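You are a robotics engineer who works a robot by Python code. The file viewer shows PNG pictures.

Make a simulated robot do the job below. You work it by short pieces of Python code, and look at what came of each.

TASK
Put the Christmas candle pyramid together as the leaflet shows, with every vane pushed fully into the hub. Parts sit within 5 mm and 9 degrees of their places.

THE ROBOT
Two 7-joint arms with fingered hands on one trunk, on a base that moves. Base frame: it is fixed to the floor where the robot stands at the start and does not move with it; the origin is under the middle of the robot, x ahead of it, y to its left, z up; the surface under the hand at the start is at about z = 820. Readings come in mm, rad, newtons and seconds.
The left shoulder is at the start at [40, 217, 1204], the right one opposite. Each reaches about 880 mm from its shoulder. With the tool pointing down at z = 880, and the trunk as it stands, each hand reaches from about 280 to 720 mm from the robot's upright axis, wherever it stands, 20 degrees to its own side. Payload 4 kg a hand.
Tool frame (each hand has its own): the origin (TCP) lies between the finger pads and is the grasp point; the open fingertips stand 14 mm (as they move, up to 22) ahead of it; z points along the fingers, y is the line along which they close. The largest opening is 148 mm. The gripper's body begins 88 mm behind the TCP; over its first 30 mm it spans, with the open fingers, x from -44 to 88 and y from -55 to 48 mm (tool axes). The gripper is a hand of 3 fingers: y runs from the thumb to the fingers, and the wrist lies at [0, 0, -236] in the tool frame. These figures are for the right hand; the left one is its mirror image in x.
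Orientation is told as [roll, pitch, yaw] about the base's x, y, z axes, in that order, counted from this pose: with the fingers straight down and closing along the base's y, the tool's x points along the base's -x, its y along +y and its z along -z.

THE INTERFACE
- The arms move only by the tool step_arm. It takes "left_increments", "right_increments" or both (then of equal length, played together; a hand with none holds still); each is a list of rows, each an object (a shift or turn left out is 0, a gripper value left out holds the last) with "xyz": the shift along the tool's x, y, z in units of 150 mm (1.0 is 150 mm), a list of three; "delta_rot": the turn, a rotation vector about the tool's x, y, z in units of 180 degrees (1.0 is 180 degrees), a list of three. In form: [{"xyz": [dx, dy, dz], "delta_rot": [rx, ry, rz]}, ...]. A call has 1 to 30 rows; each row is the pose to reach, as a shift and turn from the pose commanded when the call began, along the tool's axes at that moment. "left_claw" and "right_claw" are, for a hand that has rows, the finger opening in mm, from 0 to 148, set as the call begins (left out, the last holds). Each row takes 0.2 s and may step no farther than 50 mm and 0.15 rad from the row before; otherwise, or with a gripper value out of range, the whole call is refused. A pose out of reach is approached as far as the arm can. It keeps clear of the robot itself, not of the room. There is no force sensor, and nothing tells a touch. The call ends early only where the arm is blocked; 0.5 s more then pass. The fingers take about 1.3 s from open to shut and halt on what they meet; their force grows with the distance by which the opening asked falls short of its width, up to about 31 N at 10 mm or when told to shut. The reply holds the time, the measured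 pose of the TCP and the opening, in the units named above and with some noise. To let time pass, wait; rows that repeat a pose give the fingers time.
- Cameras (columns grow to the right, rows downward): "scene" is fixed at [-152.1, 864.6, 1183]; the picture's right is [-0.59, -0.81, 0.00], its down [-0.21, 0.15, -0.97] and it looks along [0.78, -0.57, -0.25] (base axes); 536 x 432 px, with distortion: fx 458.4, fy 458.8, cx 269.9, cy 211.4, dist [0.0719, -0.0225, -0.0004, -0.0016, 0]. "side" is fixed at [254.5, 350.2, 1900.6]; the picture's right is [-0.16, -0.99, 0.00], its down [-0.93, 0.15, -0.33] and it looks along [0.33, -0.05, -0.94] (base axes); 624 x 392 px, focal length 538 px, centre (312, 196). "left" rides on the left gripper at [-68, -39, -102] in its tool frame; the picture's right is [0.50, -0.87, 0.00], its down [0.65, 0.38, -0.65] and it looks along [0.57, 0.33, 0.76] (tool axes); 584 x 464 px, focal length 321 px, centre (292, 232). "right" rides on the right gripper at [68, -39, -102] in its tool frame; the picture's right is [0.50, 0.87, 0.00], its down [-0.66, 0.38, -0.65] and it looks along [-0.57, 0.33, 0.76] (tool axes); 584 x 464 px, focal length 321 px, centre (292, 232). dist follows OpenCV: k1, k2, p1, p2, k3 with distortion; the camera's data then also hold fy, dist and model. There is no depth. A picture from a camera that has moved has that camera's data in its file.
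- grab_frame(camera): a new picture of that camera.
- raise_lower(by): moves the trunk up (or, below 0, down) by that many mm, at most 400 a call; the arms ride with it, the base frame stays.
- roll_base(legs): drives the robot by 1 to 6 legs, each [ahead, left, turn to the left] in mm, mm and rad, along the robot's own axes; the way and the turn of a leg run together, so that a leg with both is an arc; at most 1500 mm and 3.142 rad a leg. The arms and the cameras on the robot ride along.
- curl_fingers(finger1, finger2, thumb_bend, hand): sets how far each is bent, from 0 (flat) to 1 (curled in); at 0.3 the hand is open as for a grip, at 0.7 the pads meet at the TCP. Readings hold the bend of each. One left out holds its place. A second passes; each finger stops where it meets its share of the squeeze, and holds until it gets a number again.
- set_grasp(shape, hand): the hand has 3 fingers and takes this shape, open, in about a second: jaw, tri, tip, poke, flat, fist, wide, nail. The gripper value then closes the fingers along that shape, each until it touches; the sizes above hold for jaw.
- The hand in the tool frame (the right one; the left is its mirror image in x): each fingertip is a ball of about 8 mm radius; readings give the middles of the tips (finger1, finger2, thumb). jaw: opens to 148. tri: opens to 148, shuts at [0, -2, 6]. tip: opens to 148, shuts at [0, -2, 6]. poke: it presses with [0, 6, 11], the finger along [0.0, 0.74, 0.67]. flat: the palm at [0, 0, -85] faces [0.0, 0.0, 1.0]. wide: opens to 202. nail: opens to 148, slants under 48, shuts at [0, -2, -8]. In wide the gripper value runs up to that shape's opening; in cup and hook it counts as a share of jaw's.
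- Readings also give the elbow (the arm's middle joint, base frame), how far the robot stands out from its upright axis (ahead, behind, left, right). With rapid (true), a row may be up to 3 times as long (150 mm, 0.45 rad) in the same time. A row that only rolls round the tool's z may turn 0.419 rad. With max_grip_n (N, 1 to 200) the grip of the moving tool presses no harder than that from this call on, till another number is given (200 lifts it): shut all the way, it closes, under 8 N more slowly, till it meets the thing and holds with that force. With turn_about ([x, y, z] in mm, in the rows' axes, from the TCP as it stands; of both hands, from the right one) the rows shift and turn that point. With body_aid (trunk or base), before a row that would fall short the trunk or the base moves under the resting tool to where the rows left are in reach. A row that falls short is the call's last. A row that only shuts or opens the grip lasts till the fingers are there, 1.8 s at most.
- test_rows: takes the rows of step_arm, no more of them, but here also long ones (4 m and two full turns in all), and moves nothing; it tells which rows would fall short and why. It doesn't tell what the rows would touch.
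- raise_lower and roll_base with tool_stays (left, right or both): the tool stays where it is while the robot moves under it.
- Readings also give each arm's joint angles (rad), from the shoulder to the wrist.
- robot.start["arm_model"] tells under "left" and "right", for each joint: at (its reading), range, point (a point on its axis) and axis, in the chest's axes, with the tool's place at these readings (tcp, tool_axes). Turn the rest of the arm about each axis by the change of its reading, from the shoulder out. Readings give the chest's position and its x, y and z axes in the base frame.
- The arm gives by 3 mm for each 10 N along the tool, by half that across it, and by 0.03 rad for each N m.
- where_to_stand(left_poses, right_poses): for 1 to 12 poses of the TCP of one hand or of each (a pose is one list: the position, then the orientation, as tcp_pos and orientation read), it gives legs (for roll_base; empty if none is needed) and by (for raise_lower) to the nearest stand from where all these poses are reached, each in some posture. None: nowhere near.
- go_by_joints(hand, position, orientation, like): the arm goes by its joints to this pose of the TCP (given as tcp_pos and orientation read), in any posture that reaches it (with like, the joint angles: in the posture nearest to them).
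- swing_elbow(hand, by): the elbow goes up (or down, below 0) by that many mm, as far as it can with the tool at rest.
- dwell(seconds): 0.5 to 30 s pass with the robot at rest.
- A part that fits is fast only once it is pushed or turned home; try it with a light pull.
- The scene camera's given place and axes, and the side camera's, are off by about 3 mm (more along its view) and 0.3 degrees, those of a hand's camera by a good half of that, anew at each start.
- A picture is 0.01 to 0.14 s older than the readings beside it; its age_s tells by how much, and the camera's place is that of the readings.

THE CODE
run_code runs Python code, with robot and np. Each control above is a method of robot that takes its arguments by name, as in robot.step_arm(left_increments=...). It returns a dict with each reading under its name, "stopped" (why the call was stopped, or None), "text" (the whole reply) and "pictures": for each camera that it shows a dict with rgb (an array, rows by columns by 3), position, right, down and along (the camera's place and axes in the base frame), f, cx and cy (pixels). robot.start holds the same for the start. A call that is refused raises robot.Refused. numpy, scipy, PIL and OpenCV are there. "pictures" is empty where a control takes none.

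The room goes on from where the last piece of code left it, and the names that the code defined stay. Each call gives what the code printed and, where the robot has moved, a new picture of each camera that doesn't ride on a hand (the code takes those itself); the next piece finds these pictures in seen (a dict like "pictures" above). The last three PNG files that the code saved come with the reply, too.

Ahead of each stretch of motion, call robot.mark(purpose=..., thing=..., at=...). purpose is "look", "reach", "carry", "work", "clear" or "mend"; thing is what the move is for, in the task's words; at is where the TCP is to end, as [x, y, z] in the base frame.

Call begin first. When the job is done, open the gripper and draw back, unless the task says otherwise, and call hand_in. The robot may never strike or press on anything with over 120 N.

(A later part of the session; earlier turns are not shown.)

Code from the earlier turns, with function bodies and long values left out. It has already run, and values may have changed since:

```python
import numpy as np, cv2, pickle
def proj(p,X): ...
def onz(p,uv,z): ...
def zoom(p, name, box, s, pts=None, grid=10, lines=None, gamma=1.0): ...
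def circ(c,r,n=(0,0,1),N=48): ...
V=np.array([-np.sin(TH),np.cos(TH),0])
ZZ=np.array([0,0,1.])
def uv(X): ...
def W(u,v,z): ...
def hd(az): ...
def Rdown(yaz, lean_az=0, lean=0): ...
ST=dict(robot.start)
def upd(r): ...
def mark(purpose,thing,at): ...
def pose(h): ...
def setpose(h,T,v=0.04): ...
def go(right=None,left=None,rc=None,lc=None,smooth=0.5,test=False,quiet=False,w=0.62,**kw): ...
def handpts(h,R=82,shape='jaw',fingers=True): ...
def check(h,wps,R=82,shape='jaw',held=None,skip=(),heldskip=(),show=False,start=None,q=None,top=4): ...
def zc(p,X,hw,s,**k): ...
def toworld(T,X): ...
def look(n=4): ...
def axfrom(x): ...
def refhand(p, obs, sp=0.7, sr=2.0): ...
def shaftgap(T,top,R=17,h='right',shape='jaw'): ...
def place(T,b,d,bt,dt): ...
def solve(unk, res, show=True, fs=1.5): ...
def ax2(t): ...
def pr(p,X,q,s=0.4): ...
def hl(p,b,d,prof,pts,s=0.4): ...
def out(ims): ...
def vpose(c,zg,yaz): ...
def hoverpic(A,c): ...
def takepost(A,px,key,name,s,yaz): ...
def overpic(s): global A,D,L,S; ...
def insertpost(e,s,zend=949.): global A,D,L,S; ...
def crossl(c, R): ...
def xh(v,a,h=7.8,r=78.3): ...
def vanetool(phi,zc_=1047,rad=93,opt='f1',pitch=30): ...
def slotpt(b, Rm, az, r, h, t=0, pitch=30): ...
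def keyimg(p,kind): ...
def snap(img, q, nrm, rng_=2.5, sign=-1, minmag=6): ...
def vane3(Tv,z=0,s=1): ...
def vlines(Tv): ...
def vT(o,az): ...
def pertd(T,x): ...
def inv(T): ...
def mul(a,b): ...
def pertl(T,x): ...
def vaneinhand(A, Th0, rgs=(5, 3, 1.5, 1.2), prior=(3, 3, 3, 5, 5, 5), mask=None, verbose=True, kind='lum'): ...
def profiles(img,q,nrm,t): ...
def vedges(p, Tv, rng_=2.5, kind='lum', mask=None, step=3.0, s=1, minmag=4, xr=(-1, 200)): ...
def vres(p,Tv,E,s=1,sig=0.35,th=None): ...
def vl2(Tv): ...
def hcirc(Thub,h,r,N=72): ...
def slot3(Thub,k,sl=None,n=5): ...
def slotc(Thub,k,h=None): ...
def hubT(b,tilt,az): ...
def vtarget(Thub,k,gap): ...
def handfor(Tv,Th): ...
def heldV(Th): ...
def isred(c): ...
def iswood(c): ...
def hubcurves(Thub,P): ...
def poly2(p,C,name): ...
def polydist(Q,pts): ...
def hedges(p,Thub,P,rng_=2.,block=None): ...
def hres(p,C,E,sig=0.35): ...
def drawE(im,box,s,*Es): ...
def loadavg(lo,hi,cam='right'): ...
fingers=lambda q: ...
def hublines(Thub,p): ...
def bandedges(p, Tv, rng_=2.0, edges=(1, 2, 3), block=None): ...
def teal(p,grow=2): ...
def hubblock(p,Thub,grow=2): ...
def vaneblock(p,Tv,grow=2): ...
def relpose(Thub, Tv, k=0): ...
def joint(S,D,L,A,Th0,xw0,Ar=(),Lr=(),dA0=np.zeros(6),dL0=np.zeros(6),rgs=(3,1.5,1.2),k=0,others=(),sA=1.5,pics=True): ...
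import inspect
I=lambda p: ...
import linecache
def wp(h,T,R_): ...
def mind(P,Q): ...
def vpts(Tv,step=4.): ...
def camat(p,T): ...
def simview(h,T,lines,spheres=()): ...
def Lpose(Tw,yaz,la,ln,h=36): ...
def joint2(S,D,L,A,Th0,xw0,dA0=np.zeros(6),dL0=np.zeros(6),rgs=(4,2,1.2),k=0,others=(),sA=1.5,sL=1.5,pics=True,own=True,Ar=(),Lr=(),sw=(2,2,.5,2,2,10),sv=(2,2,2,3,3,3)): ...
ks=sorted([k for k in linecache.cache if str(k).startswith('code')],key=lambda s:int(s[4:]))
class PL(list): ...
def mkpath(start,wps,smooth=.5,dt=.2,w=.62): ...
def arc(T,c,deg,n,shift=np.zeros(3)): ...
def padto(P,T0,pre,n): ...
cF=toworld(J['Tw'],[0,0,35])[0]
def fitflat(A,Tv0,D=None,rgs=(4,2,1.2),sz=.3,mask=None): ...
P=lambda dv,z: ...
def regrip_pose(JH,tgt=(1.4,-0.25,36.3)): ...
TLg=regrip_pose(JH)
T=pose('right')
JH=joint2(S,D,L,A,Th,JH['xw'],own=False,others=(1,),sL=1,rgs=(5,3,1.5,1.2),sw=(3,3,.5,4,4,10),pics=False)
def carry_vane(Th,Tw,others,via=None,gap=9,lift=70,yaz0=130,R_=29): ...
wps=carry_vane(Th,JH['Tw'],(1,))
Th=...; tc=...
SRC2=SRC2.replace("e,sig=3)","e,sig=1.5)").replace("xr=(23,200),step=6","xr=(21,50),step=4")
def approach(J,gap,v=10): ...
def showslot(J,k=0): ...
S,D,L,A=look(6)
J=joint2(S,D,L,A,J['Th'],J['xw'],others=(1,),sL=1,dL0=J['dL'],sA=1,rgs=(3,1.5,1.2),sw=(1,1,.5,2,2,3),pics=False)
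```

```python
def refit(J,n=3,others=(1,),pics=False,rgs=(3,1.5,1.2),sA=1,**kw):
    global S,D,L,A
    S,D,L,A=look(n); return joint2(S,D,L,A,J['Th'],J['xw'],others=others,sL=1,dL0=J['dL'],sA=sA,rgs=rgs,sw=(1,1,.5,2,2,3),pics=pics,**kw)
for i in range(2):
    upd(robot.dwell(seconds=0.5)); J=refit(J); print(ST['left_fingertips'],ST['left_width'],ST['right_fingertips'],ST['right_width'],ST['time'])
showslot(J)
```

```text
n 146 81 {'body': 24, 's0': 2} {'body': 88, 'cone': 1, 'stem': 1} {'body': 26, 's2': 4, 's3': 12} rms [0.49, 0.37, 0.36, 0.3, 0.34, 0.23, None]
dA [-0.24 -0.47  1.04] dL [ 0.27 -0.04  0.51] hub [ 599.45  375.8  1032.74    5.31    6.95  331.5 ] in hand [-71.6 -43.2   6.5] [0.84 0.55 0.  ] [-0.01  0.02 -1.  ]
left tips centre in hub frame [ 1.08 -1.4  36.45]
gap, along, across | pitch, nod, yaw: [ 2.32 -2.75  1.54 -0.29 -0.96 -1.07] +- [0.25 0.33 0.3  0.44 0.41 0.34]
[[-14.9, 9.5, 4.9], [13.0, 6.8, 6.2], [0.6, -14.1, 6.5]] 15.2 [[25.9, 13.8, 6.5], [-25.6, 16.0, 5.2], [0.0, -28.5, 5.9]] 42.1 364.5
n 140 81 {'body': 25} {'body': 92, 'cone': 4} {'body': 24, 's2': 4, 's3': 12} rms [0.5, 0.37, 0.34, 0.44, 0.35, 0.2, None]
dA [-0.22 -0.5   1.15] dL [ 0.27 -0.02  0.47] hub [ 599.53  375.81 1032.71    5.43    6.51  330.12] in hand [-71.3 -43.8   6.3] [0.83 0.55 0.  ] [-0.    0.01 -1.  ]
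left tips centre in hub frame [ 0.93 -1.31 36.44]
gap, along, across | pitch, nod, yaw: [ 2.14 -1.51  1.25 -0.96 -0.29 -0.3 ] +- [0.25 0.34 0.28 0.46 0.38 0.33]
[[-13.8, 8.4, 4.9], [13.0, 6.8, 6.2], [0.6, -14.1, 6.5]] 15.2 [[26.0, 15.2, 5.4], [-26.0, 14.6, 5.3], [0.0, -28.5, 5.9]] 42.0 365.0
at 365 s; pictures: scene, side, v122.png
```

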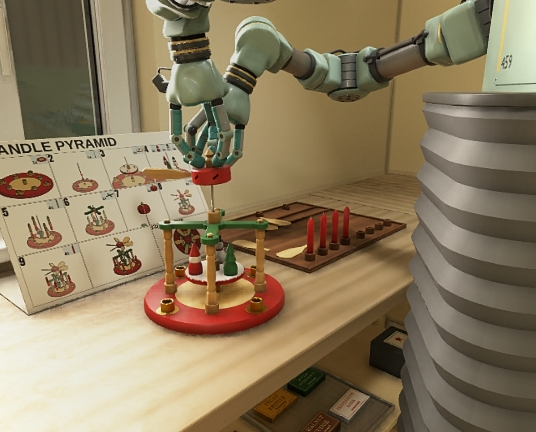

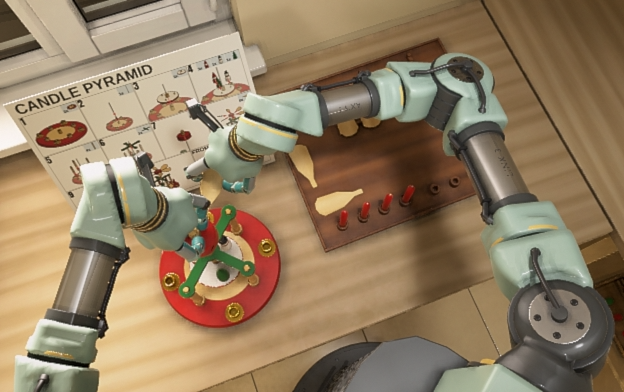

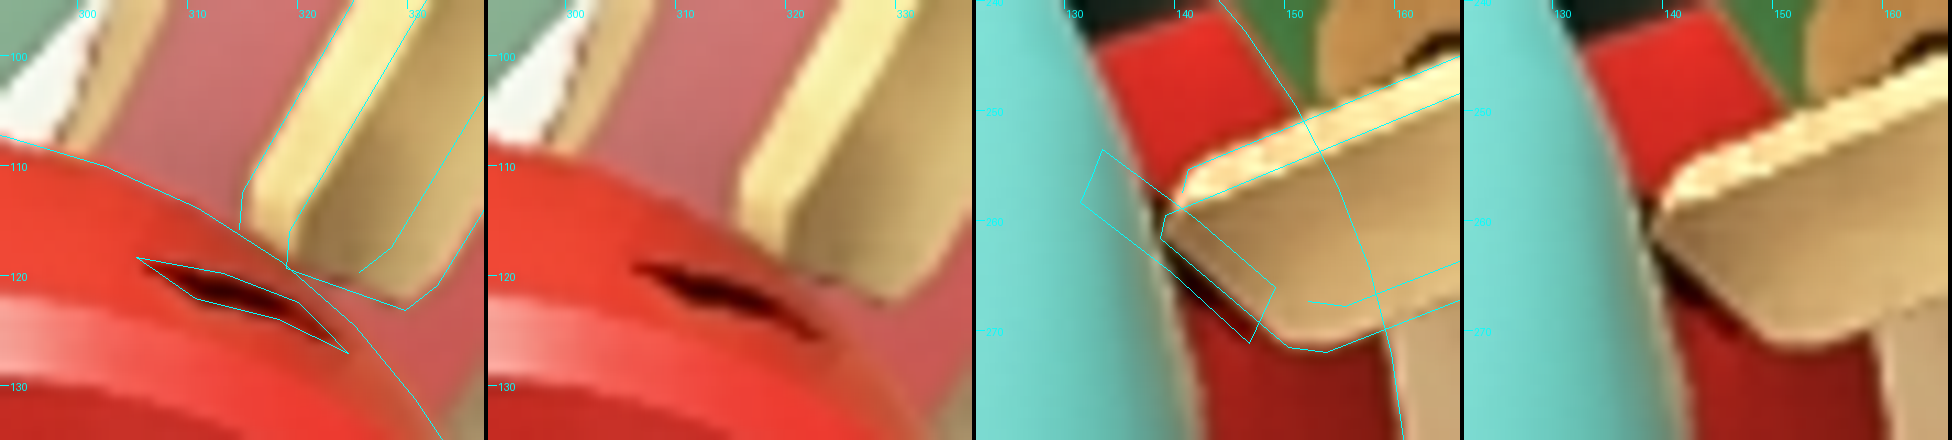

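```python
J['Tw']=hubT(W(*J['xw'][:3]),[5.4,6.6],330.3)
setpose('right',J['A']['T'],0.05); Th=J['Th']
mark('work','push second vane into the hub',handfor(vtarget(J['Tw'],0,-19),Th)[0])
go(right=[(*handfor(vtarget(J['Tw'],0,1.5),Th),5),(*handfor(vtarget(J['Tw'],0,-3),Th),4)],smooth=0.2)
J=refit(J,4); showslot(J)
```

```text
right uv [ 697.82  319.69 1051.63] xyz [ 613.7   461.01 1051.63] z [ 0.23  0.43 -0.87] y [ 0.11 -0.9  -0.41] w 42.1 q [ 1.15  0.84 -1.11  1.93 -2.53  1.62 -0.52] el [ 614.  -52. 1204.] t 367.1
  raw miss [ 0.92  0.54 -0.94] rot deg [-0.18 -0.25 -0.05] rows 10
n 129 57 {'body': 30, 's5': 6} {'body': 86, 'cone': 1, 'stem': 1} {'body': 24, 's2': 4, 's3': 12, 's4': 1} rms [0.49, 0.42, 0.33, 0.33, 0.43, 0.23, None]
dA [-0.32  0.39  0.64] dL [ 0.57 -0.21  0.4 ] hub [ 599.88  375.64 1032.71    5.04    6.49  330.11] in hand [-71.1 -44.1   6.1] [ 0.83  0.55 -0.  ] [-0.01  0.01 -1.  ]
left tips centre in hub frame [ 1.02 -1.26 36.35]
gap, along, across | pitch, nod, yaw: [-3.63  0.92 -0.06  0.15 -0.09  0.02] +- [0.37 0.4  0.38 0.45 0.47 0.33]
at 367 s; pictures: scene, side, v123.png
```

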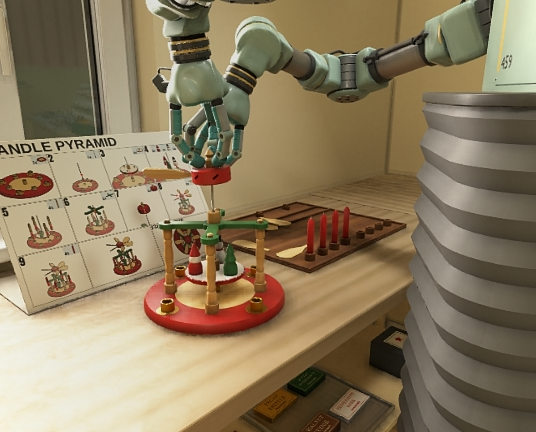

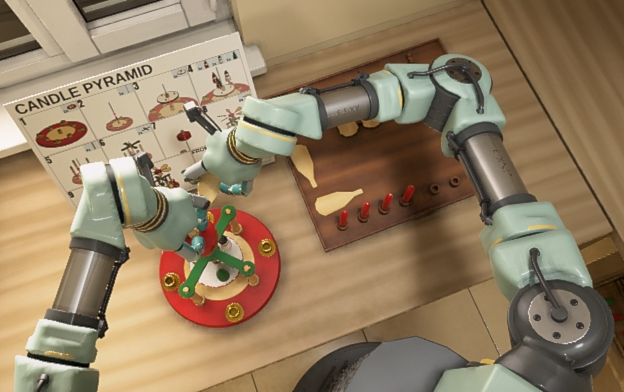

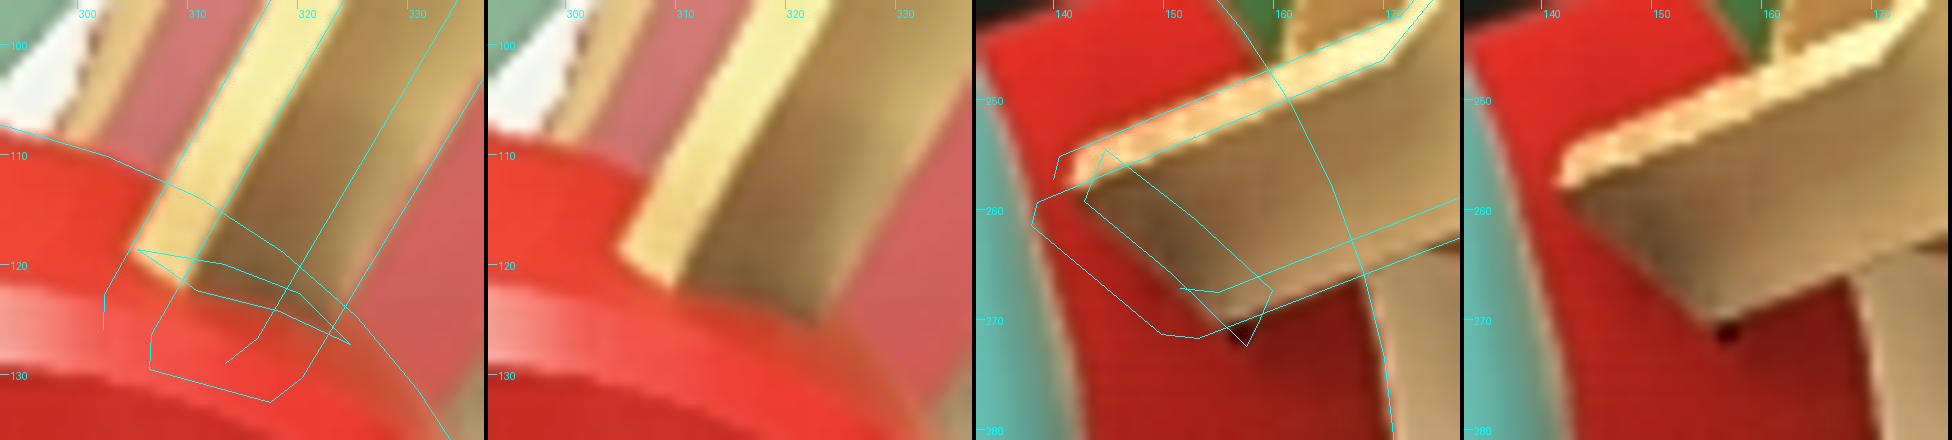

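```python
def push_home(J,over=2.8,n=5,v=12):
    setpose('right',J['A']['T'],0.05); T=pose('right'); TL=pose('left'); ex=J['Tv'][1][:,0]*.5+vtarget(J['Tw'],0,0)[1][:,0]*.5
    d=J['rel'][0]+19+over; P=mkpath(T,[(T[0]-(d-4)*ex,T[1],v),(T[0]-d*ex,T[1],7)],.2)
    go(right=PL(P),left=PL([TL]*len(P)),max_grip_n=n)
push_home(J)
print(ST['left_fingertips'],ST['right_fingertips'])
J=refit(J,4,rgs=(6,3,1.5,1.2)); showslot(J)
```

```text
right uv [ 682.27  329.02 1052.06] xyz [ 596.52  466.81 1052.06] z [ 0.24  0.42 -0.87] y [ 0.11 -0.91 -0.41] w 42.0 q [ 1.16  0.82 -1.12  1.97 -2.56  1.65 -0.47] el [ 620.  -45. 1201.] t 369.4
  raw miss [ 1.52 -0.35 -1.18] rot deg [-0.15 -0.12 -0.05] rows 10
left uv [ 601.29  377.86 1074.54] xyz [ 506.99  497.28 1074.54] z [ 0.   -0.2  -0.98] y [-0.5   0.85 -0.18] w 14.2 q [ 1.59 -0.03 -1.57  1.14 -1.94  1.77 -1.04] el [ 342.  542. 1307.] t 369.4
  raw miss [-0.25  0.16  0.09] rot deg [0.06 0.03 0.  ] rows 10
[[-13.2, 7.6, 6.9], [13.2, 8.1, 5.8], [0.6, -14.1, 6.5]] [[25.1, 14.2, 6.0], [-25.8, 14.7, 6.2], [0.1, -27.6, 6.3]]
n 102 28 {'body': 40} {'body': 83, 'cone': 1} {'body': 24, 's2': 3, 's3': 12, 's4': 1} rms [0.42, 0.23, 0.3, 0.34, 0.41, 0.21, None]
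dA [ 0.96 -0.76  0.11] dL [ 0.63 -0.22  0.43] hub [ 598.54  377.02 1032.63    7.66    2.9   330.98] in hand [-71.4 -43.8   7.3] [ 0.83  0.55 -0.01] [-0.03  0.02 -1.  ]
left tips centre in hub frame [ 1.33 -1.15 36.58]
gap, along, across | pitch, nod, yaw: [-18.76   0.18  -0.82   0.21  -3.3    0.62] +- [0.34 0.87 0.66 0.55 0.51 0.46]
at 369 s; pictures: scene, side, v124.png
```

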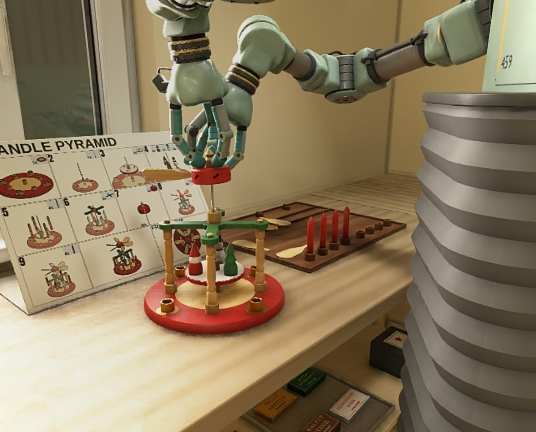

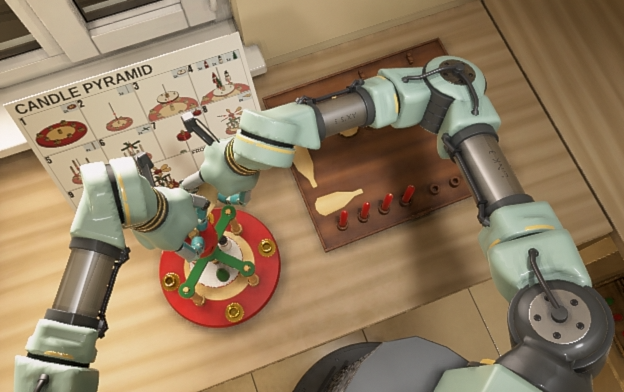

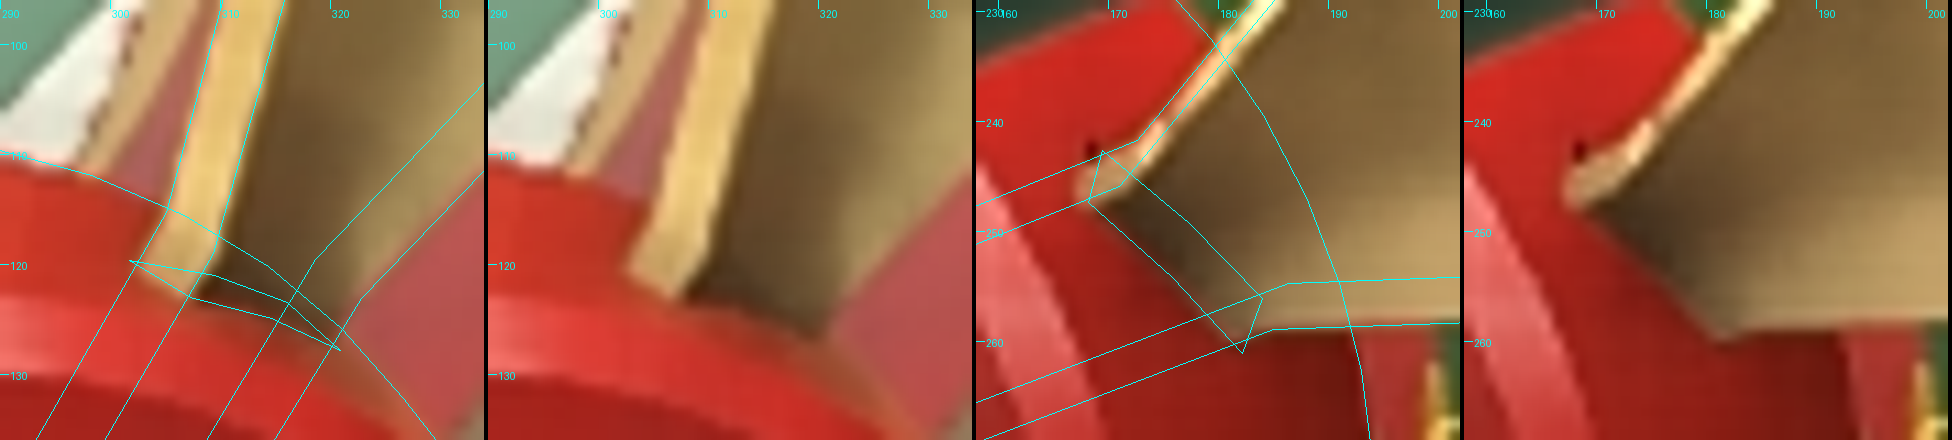

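```python
Jh2=J
for q in ((316,187),(297,146),(362,191),(316,207)): print(uv(onz(D,q,828.3)))
def fitD(D,tip,end,z=828.3):
    a,b=onz(D,tip,z),onz(D,end,z); d=uv(b-a); Tv=vT(a,np.degrees(np.arctan2(d[1],d[0]))); Tc=pertl(Tv,[70,0,0,0,0,0]); Tq=lambda x:pertl(pertd(Tc,x),[-70,0,0,0,0,0]); x=np.zeros(6)
    for rg in (3,2,1.2):
        E=vedges(D,Tq(x),rg,step=2); x=solve({'x':(np.zeros(6),[6,6,.1,.1,.1,8])},lambda v:[vres(D,Tq(v['x']),E,sig=.5)],show=False)['x']
    T=Tq(x); d=uv(T[1][:,0]); print(len(E),'tip',uv(T[0]),'az',round(np.degrees(np.arctan2(d[1],d[0]))%360,1),'x=84',uv(T[0]+84*T[1][:,0])); return T
Tv5=fitD(D,(316,187),(297,146)); Tv6=fitD(D,(362,191),(316,207))
ln=vlines(Tv5)+vlines(Tv6)+[np.array([W(560,v,830.5),W(900,v,830.5)]) for v in (170,180)]+[circ(W(587.7,114.2,839),7),circ(W(587.7,114.2,918),7)]
out([zc(D,W(690,120,828),60,12,lines=ln,gamma=.8)])
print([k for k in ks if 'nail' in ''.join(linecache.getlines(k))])
```

```text
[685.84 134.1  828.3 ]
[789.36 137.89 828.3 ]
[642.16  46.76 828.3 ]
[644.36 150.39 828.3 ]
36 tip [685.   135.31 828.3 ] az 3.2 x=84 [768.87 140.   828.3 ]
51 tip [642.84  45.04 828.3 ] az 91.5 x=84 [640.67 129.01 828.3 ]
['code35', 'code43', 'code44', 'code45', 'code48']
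at 369 s; pictures: v125.png
```

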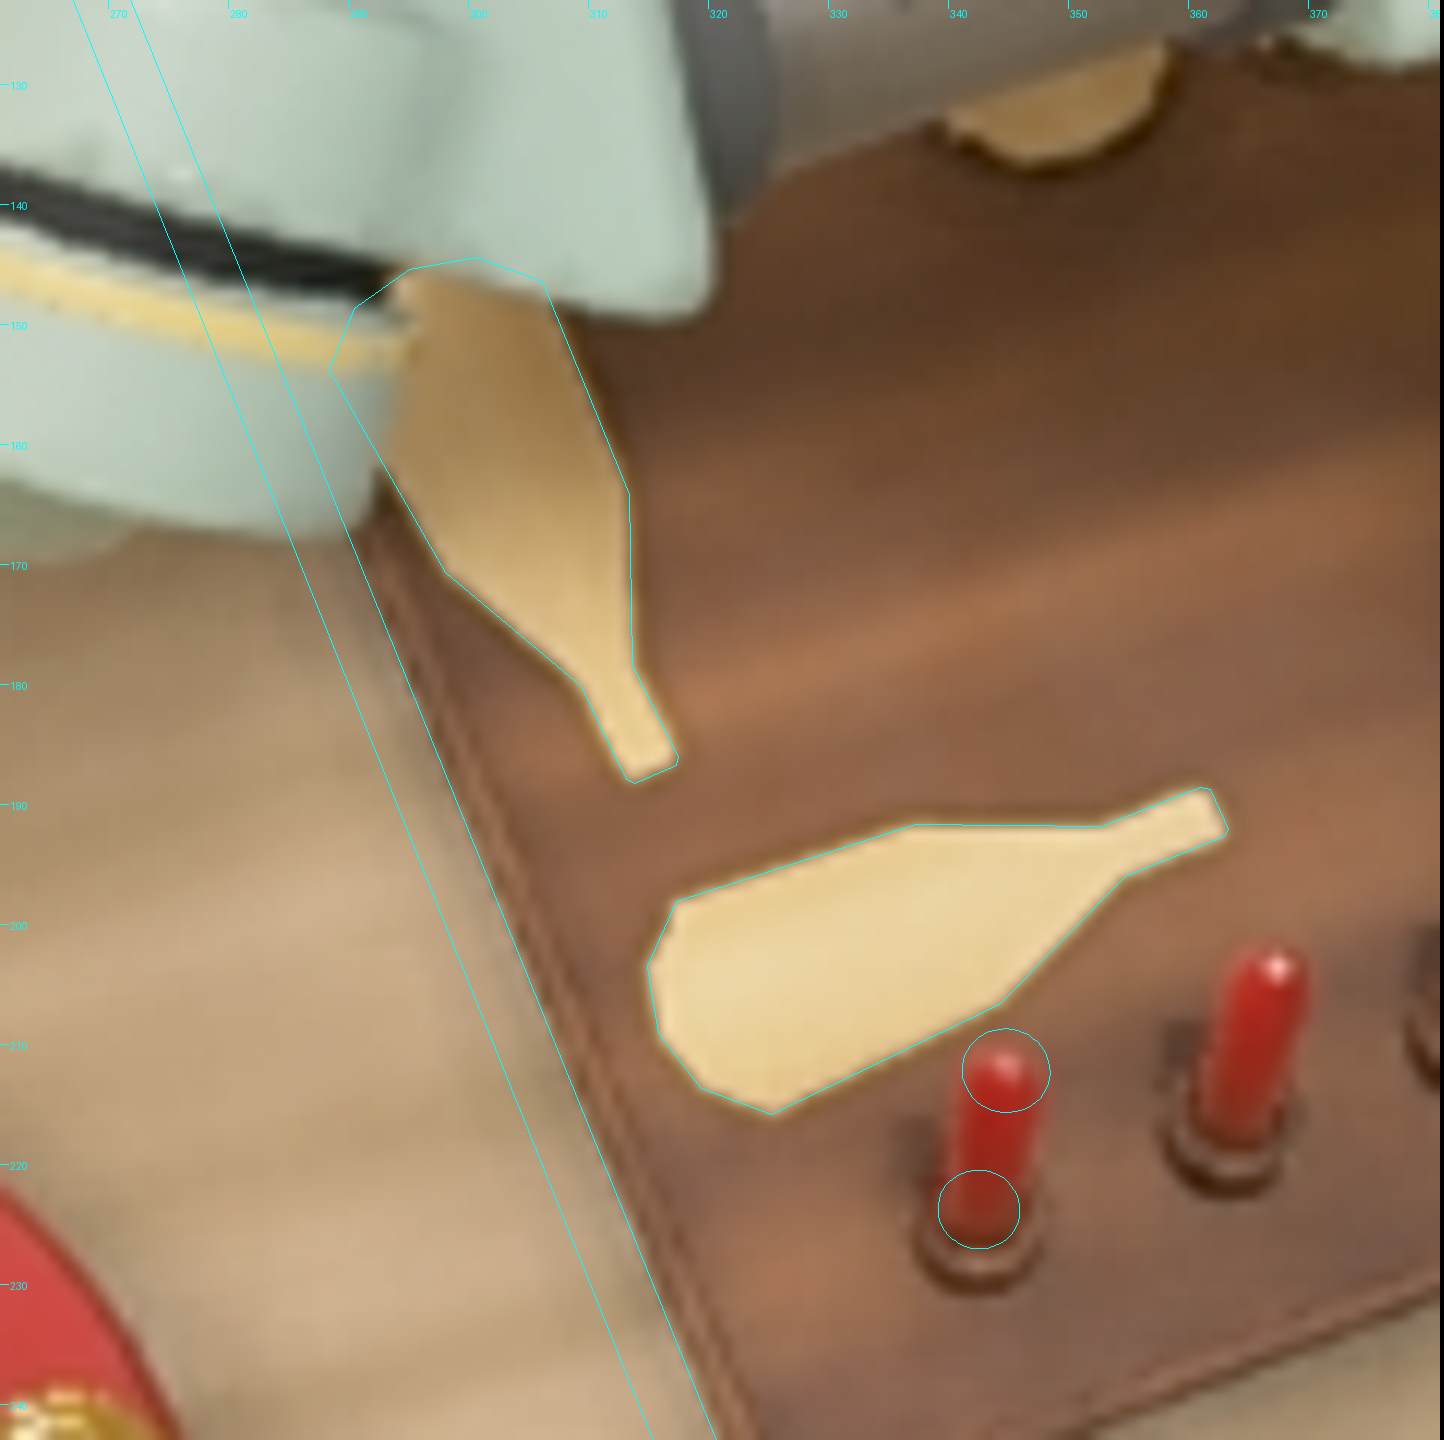

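```python
def release_and_go(J,tail,rc,thing,at,others,R_=36,shape='jaw',back=30):
    global cF,DEG
    setpose('left',J['L']['T'],0.1); setpose('right',J['A']['T'],0.1); T=pose('right'); TL=pose('left')
    wps=[(T[0]-back*T[1][:,2]+2*hd(330),T[1],70),(T[0]-(back+15)*T[1][:,2]+45*hd(300),T[1],200)]+tail
    PR_=[T,T]+mkpath(T,wps); cF=toworld(J['Tw'],[0,0,35])[0]; DEG=390-J['xw'][5]; n=max(len(PR_),19)
    PL_=padto(arc(TL,cF,DEG,11),TL,8,n); PR_=padto(PR_,T,0,n)
    W_=lambda a:np.c_[toworld(a,handpts('right',R_,shape)[:,:3]),handpts('right',R_,shape)[:,3]]
    print('hands',min(mind(W_(a),wp('left',b,15))[0] for a,b in zip(PR_,PL_)),'own vane',[mind(W_(a),vpts(J['Tv']))[0] for a in PR_[:10]])
    rot=lambda b,x:mul(mul(b,inv(TL)),x)
    print('other vanes',[min(mind(W_(a),vpts(rot(b,vtarget(J['Tw'],j,-19)),6))[0] for j in others) for a,b in list(zip(PR_,PL_))[:14]])
    check('right',wps,R=R_,shape=shape,top=5)
    return PR_,PL_
c5=Tv5[0]+74*Tv5[1][:,0]; R5=Rdown(183)
tail=[(W(755,190,990),Rdown(215,240,14),220),(c5+[0,0,62],R5,160)]
PR_,PL_=release_and_go(J,tail,56,'third vane',c5,(1,))
if go(right=PR_,left=PL_,test=True):
    mark('reach','third vane (left hand turns the hub)',c5)
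    go(right=PR_,left=PL_,rc=56)
    upd(robot.set_grasp(shape='nail',hand='right'))
    S,D,L,A=look(6)
    Tv5,A_=fitflat(A,Tv5,D,rgs=(6,3,1.5,1.2),sz=.5)
    out([zoom(A_,None,(120,0,460,300),3,lines=vlines(Tv5)),zoom(L,None,(150,0,450,300),3)])
```

```text
hands 20.1 own vane [0.3, 0.3, -0.4, 1.6, 11.8, 23.6, 31.6, 31.8, 31.4, 38.6]
other vanes [35.4, 35.4, 37.4, 43.8, 57.0, 77.8, 97.9, 111.4, 122.7, 137.8, 156.9, 175.3, 185.5, 196.6]
clear: [(('hand', 'leaflet'), 33, 16), (('hand', 'hubm'), 39, 0), (('hand', 'table'), 43, 19), (('hand', 'qA'), 52, 0), (('hand', 'fin'), 55, 0)] q [ 1.2   0.93 -1.53  1.4  -2.2   1.53  0.6 ] err 0.0
22 rows: ok
right uv [758.23 140.   889.8 ] xyz [711.   298.31 889.8 ] z [ 0.  0. -1.] y [-1.   -0.05 -0.  ] w 55.4 q [ 0.9   0.89 -1.02  1.44 -2.55  1.84  0.42] el [ 590.  -87. 1155.] t 375.0
  raw miss [-0.66  0.56 -0.5 ] rot deg [ 0.03 -0.15  0.06] rows 22
left uv [ 601.17  377.76 1074.08] xyz [ 506.9   497.16 1074.08] z [ 0.17 -0.1  -0.98] y [-0.98  0.01 -0.17] w 14.2 q [ 1.53  0.04 -1.46  1.4  -2.22  1.77  0.18] el [ 331.  566. 1286.] t 375.0
  raw miss [-0.79 -0.71 -0.95] rot deg [-0.22  0.21 -0.05] rows 22
edges 69 28 rms [np.float64(0.21), np.float64(0.24)] tang tip [684.82 135.25 828.13] az 3.2 hand corr [-0.15  0.15  1.66] [-0.   0.2 -0. ]
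at 376 s; pictures: scene, side, v126.png
```

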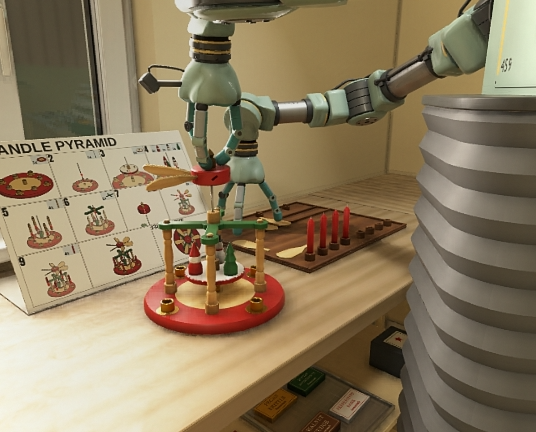

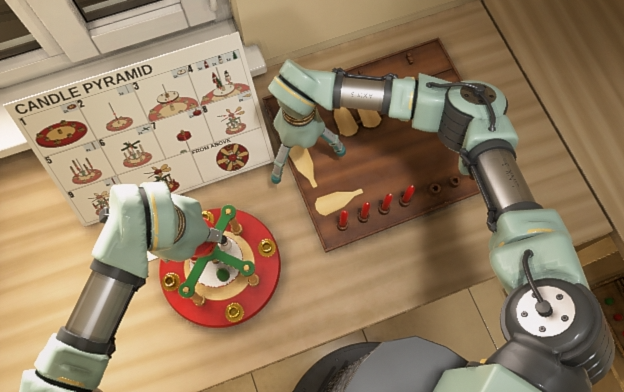

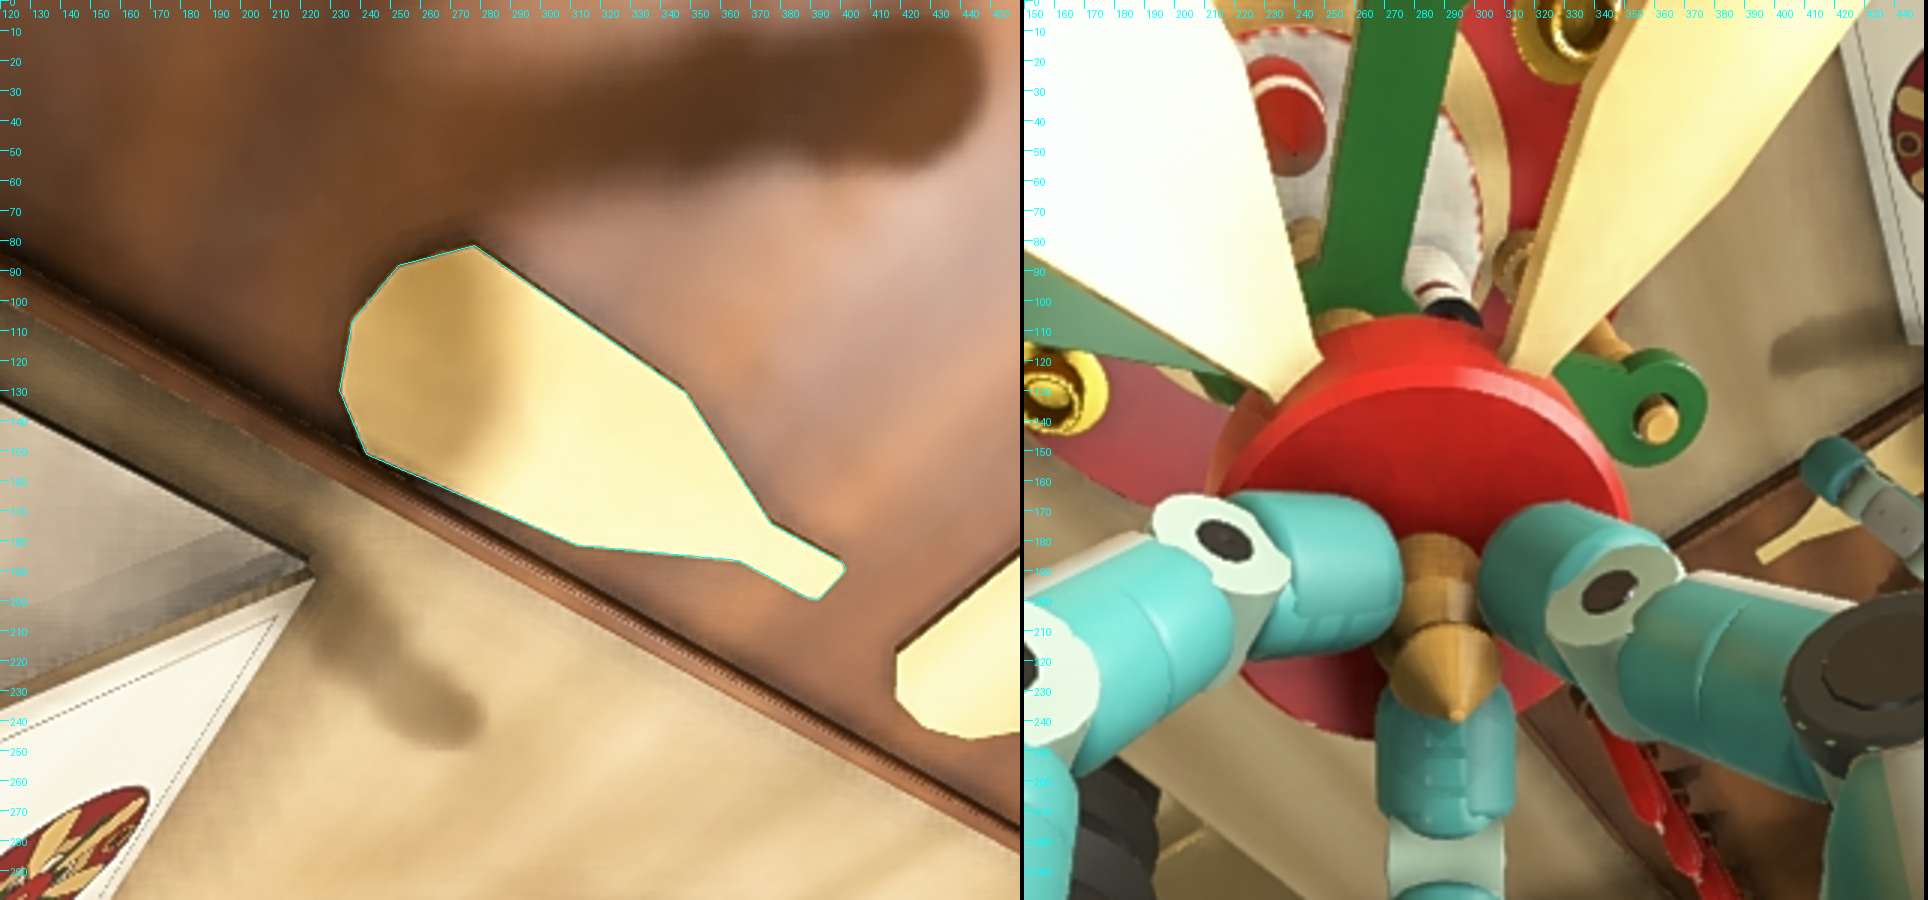

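```python
setpose('right',A_['T'],0.1); T=pose('right'); TL=pose('left')
c5=Tv5[0]+76*Tv5[1][:,0]-6*V; P=lambda dv,z:np.r_[(c5+dv*V)[:2],z]
PR_=[T,T]+mkpath(T,[(P(0,836),R5,60),(P(0,826.3),R5,14)],.3); PR_+=[PR_[-1]]
PR_+=mkpath(PR_[-1],[(P(-22,826.3),R5,22)],.2); n=len(PR_); print(n)
PL_=[TL,(TL[0]+2*ZZ,TL[1])]+arc((TL[0]+4*ZZ,TL[1]),cF,-DEG,9); n=max(n,len(PL_))
mark('work','slide third vane clear of the rim',P(-22,826.3))
if go(right=padto(PR_,T,0,n),left=padto(PL_,TL,0,n),test=True):
    go(right=padto(PR_,T,0,n),left=padto(PL_,TL,0,n),rc=5,lc=30,max_grip_n=10)
    S,D,L,A=look(4); print(ST['right_fingertips'])
    out([zoom(A,None,(120,60,460,330),3,lines=vlines((Tv5[0]-22*V,Tv5[1]))),zoom(L,None,(150,0,450,300),3)])
    out([zc(S,P(-22,840),45,10)])
```

```text
19
19 rows: ok
right uv [761.44 113.86 827.06] xyz [719.71 273.46 827.06] z [ 0.  0. -1.] y [-1.   -0.05 -0.  ] w 5.6 q [ 0.78  0.87 -0.99  1.32 -2.52  1.66  0.39] el [ 575.  -91. 1129.] t 383.1
  raw miss [1.03 3.23 1.06] rot deg [ 0.34 -0.36  0.15] rows 19
left uv [ 600.54  378.81 1078.66] xyz [ 506.06  498.05 1078.66] z [ 0.   -0.2  -0.98] y [-0.5   0.85 -0.17] w 30.0 q [ 1.61 -0.03 -1.58  1.13 -1.9   1.76 -1.05] el [ 343.  546. 1312.] t 383.1
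  raw miss [-0.37  0.95  0.62] rot deg [-0.06 -0.16 -0.11] rows 19
[[10.0, 5.8, -7.6], [-9.3, 5.4, -8.6], [-0.6, -10.2, -8.2]]
at 383 s; pictures: scene, side, v127.png, v128.png
```

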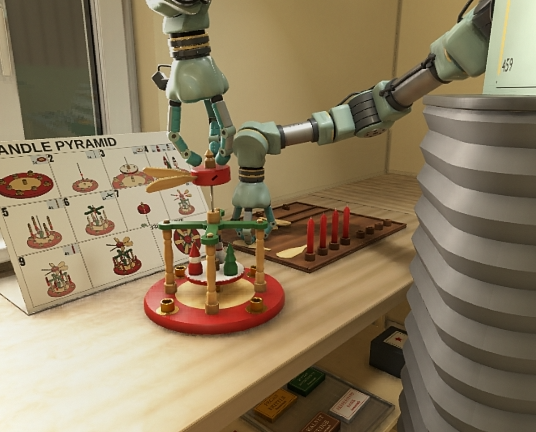

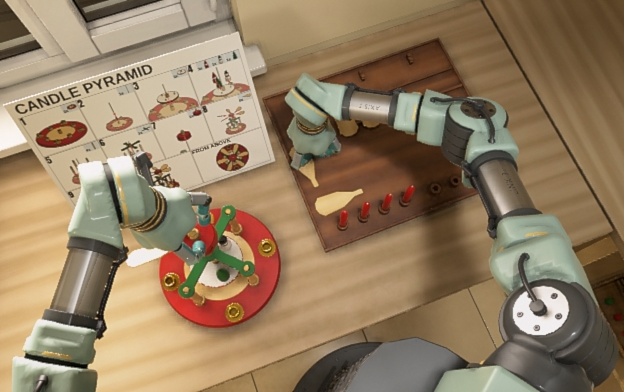

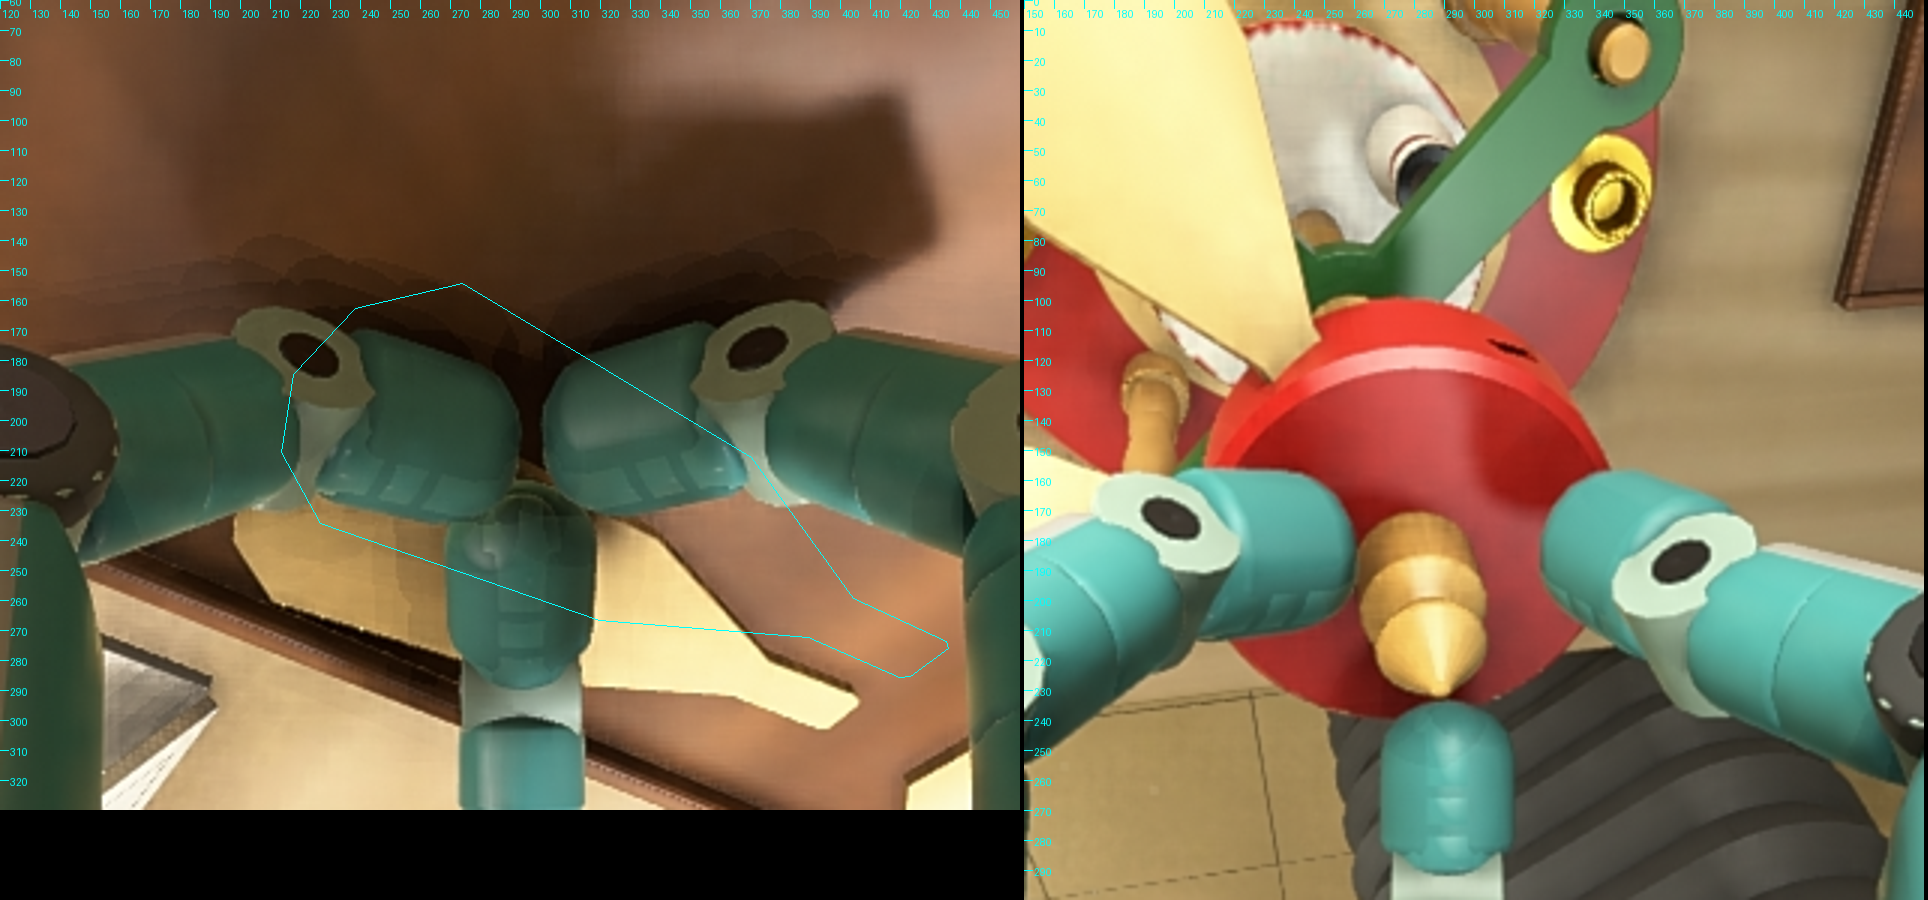

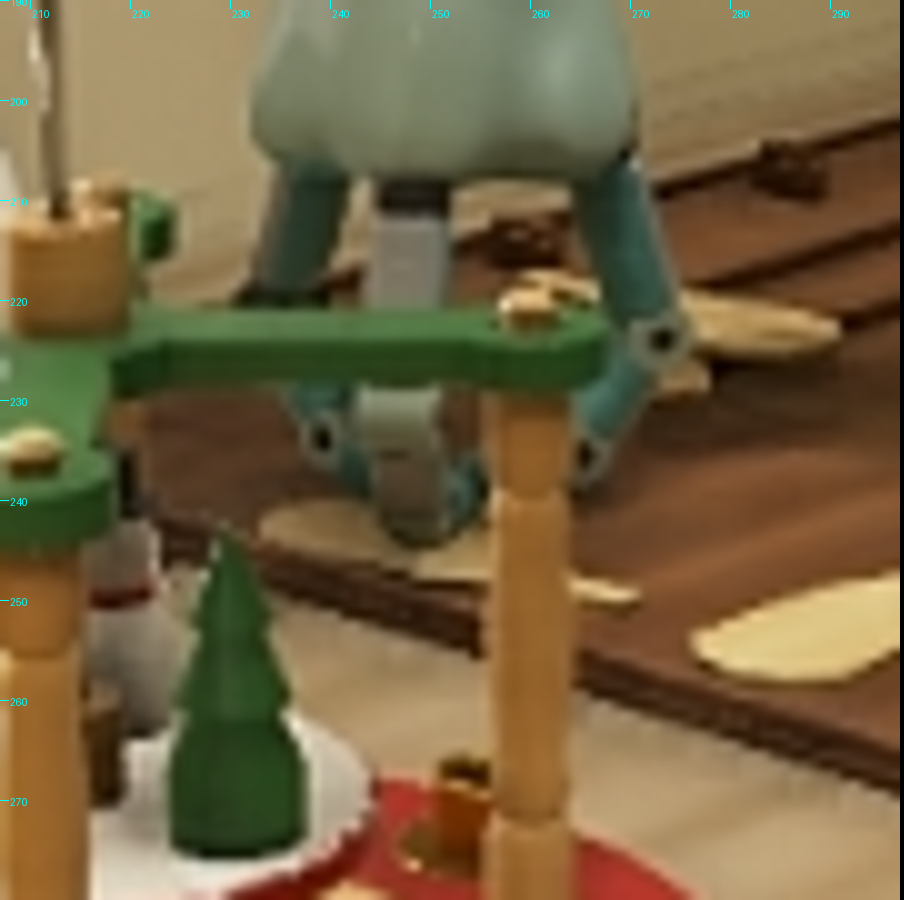

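```python
tA=teal(A,3)
Th,E,tc=vaneinhand(A,mul(inv(A['T']),Tv5),rgs=(5,3,1.5,1.2),mask=lambda q:not tA(q[None])[0],prior=(3,3,3,.3,.3,2))
Tv5b,A_=fitflat(A,Tv5,D,sz=.1)
print(uv(A['T'][0]),uv(A_['T'][0]),uv(A['T0'][0]) if isinstance(A['T0'],tuple) else None, uv(np.array(ST['right_tcp_pos'])))
out([zoom(tc,None,(170,130,430,320),7,lines=vlines(Th),gamma=.6)])
```

```text
edges 121 rms px 0.19 tang tip [-22.1  76.4   0.4] x=84 at [-23.8  -7.6   0.8] along [-0.02 -1.    0.01] up [-0.   -0.01 -1.  ] sd [0.19 0.25 0.28 0.26 0.24 0.25]
edges 106 23 rms [np.float64(0.59), np.float64(0.86)] tang tip [684.6  131.68 829.35] az 5.6 hand corr [ 0.89 -0.84  3.65] [ 1.3 -0.8 -0.2]
[761.44 113.86 827.06] [762.33 113.02 830.71] [761.44 113.86 827.06] [761.61 114.69 827.6 ]
at 383 s; pictures: v129.png
```

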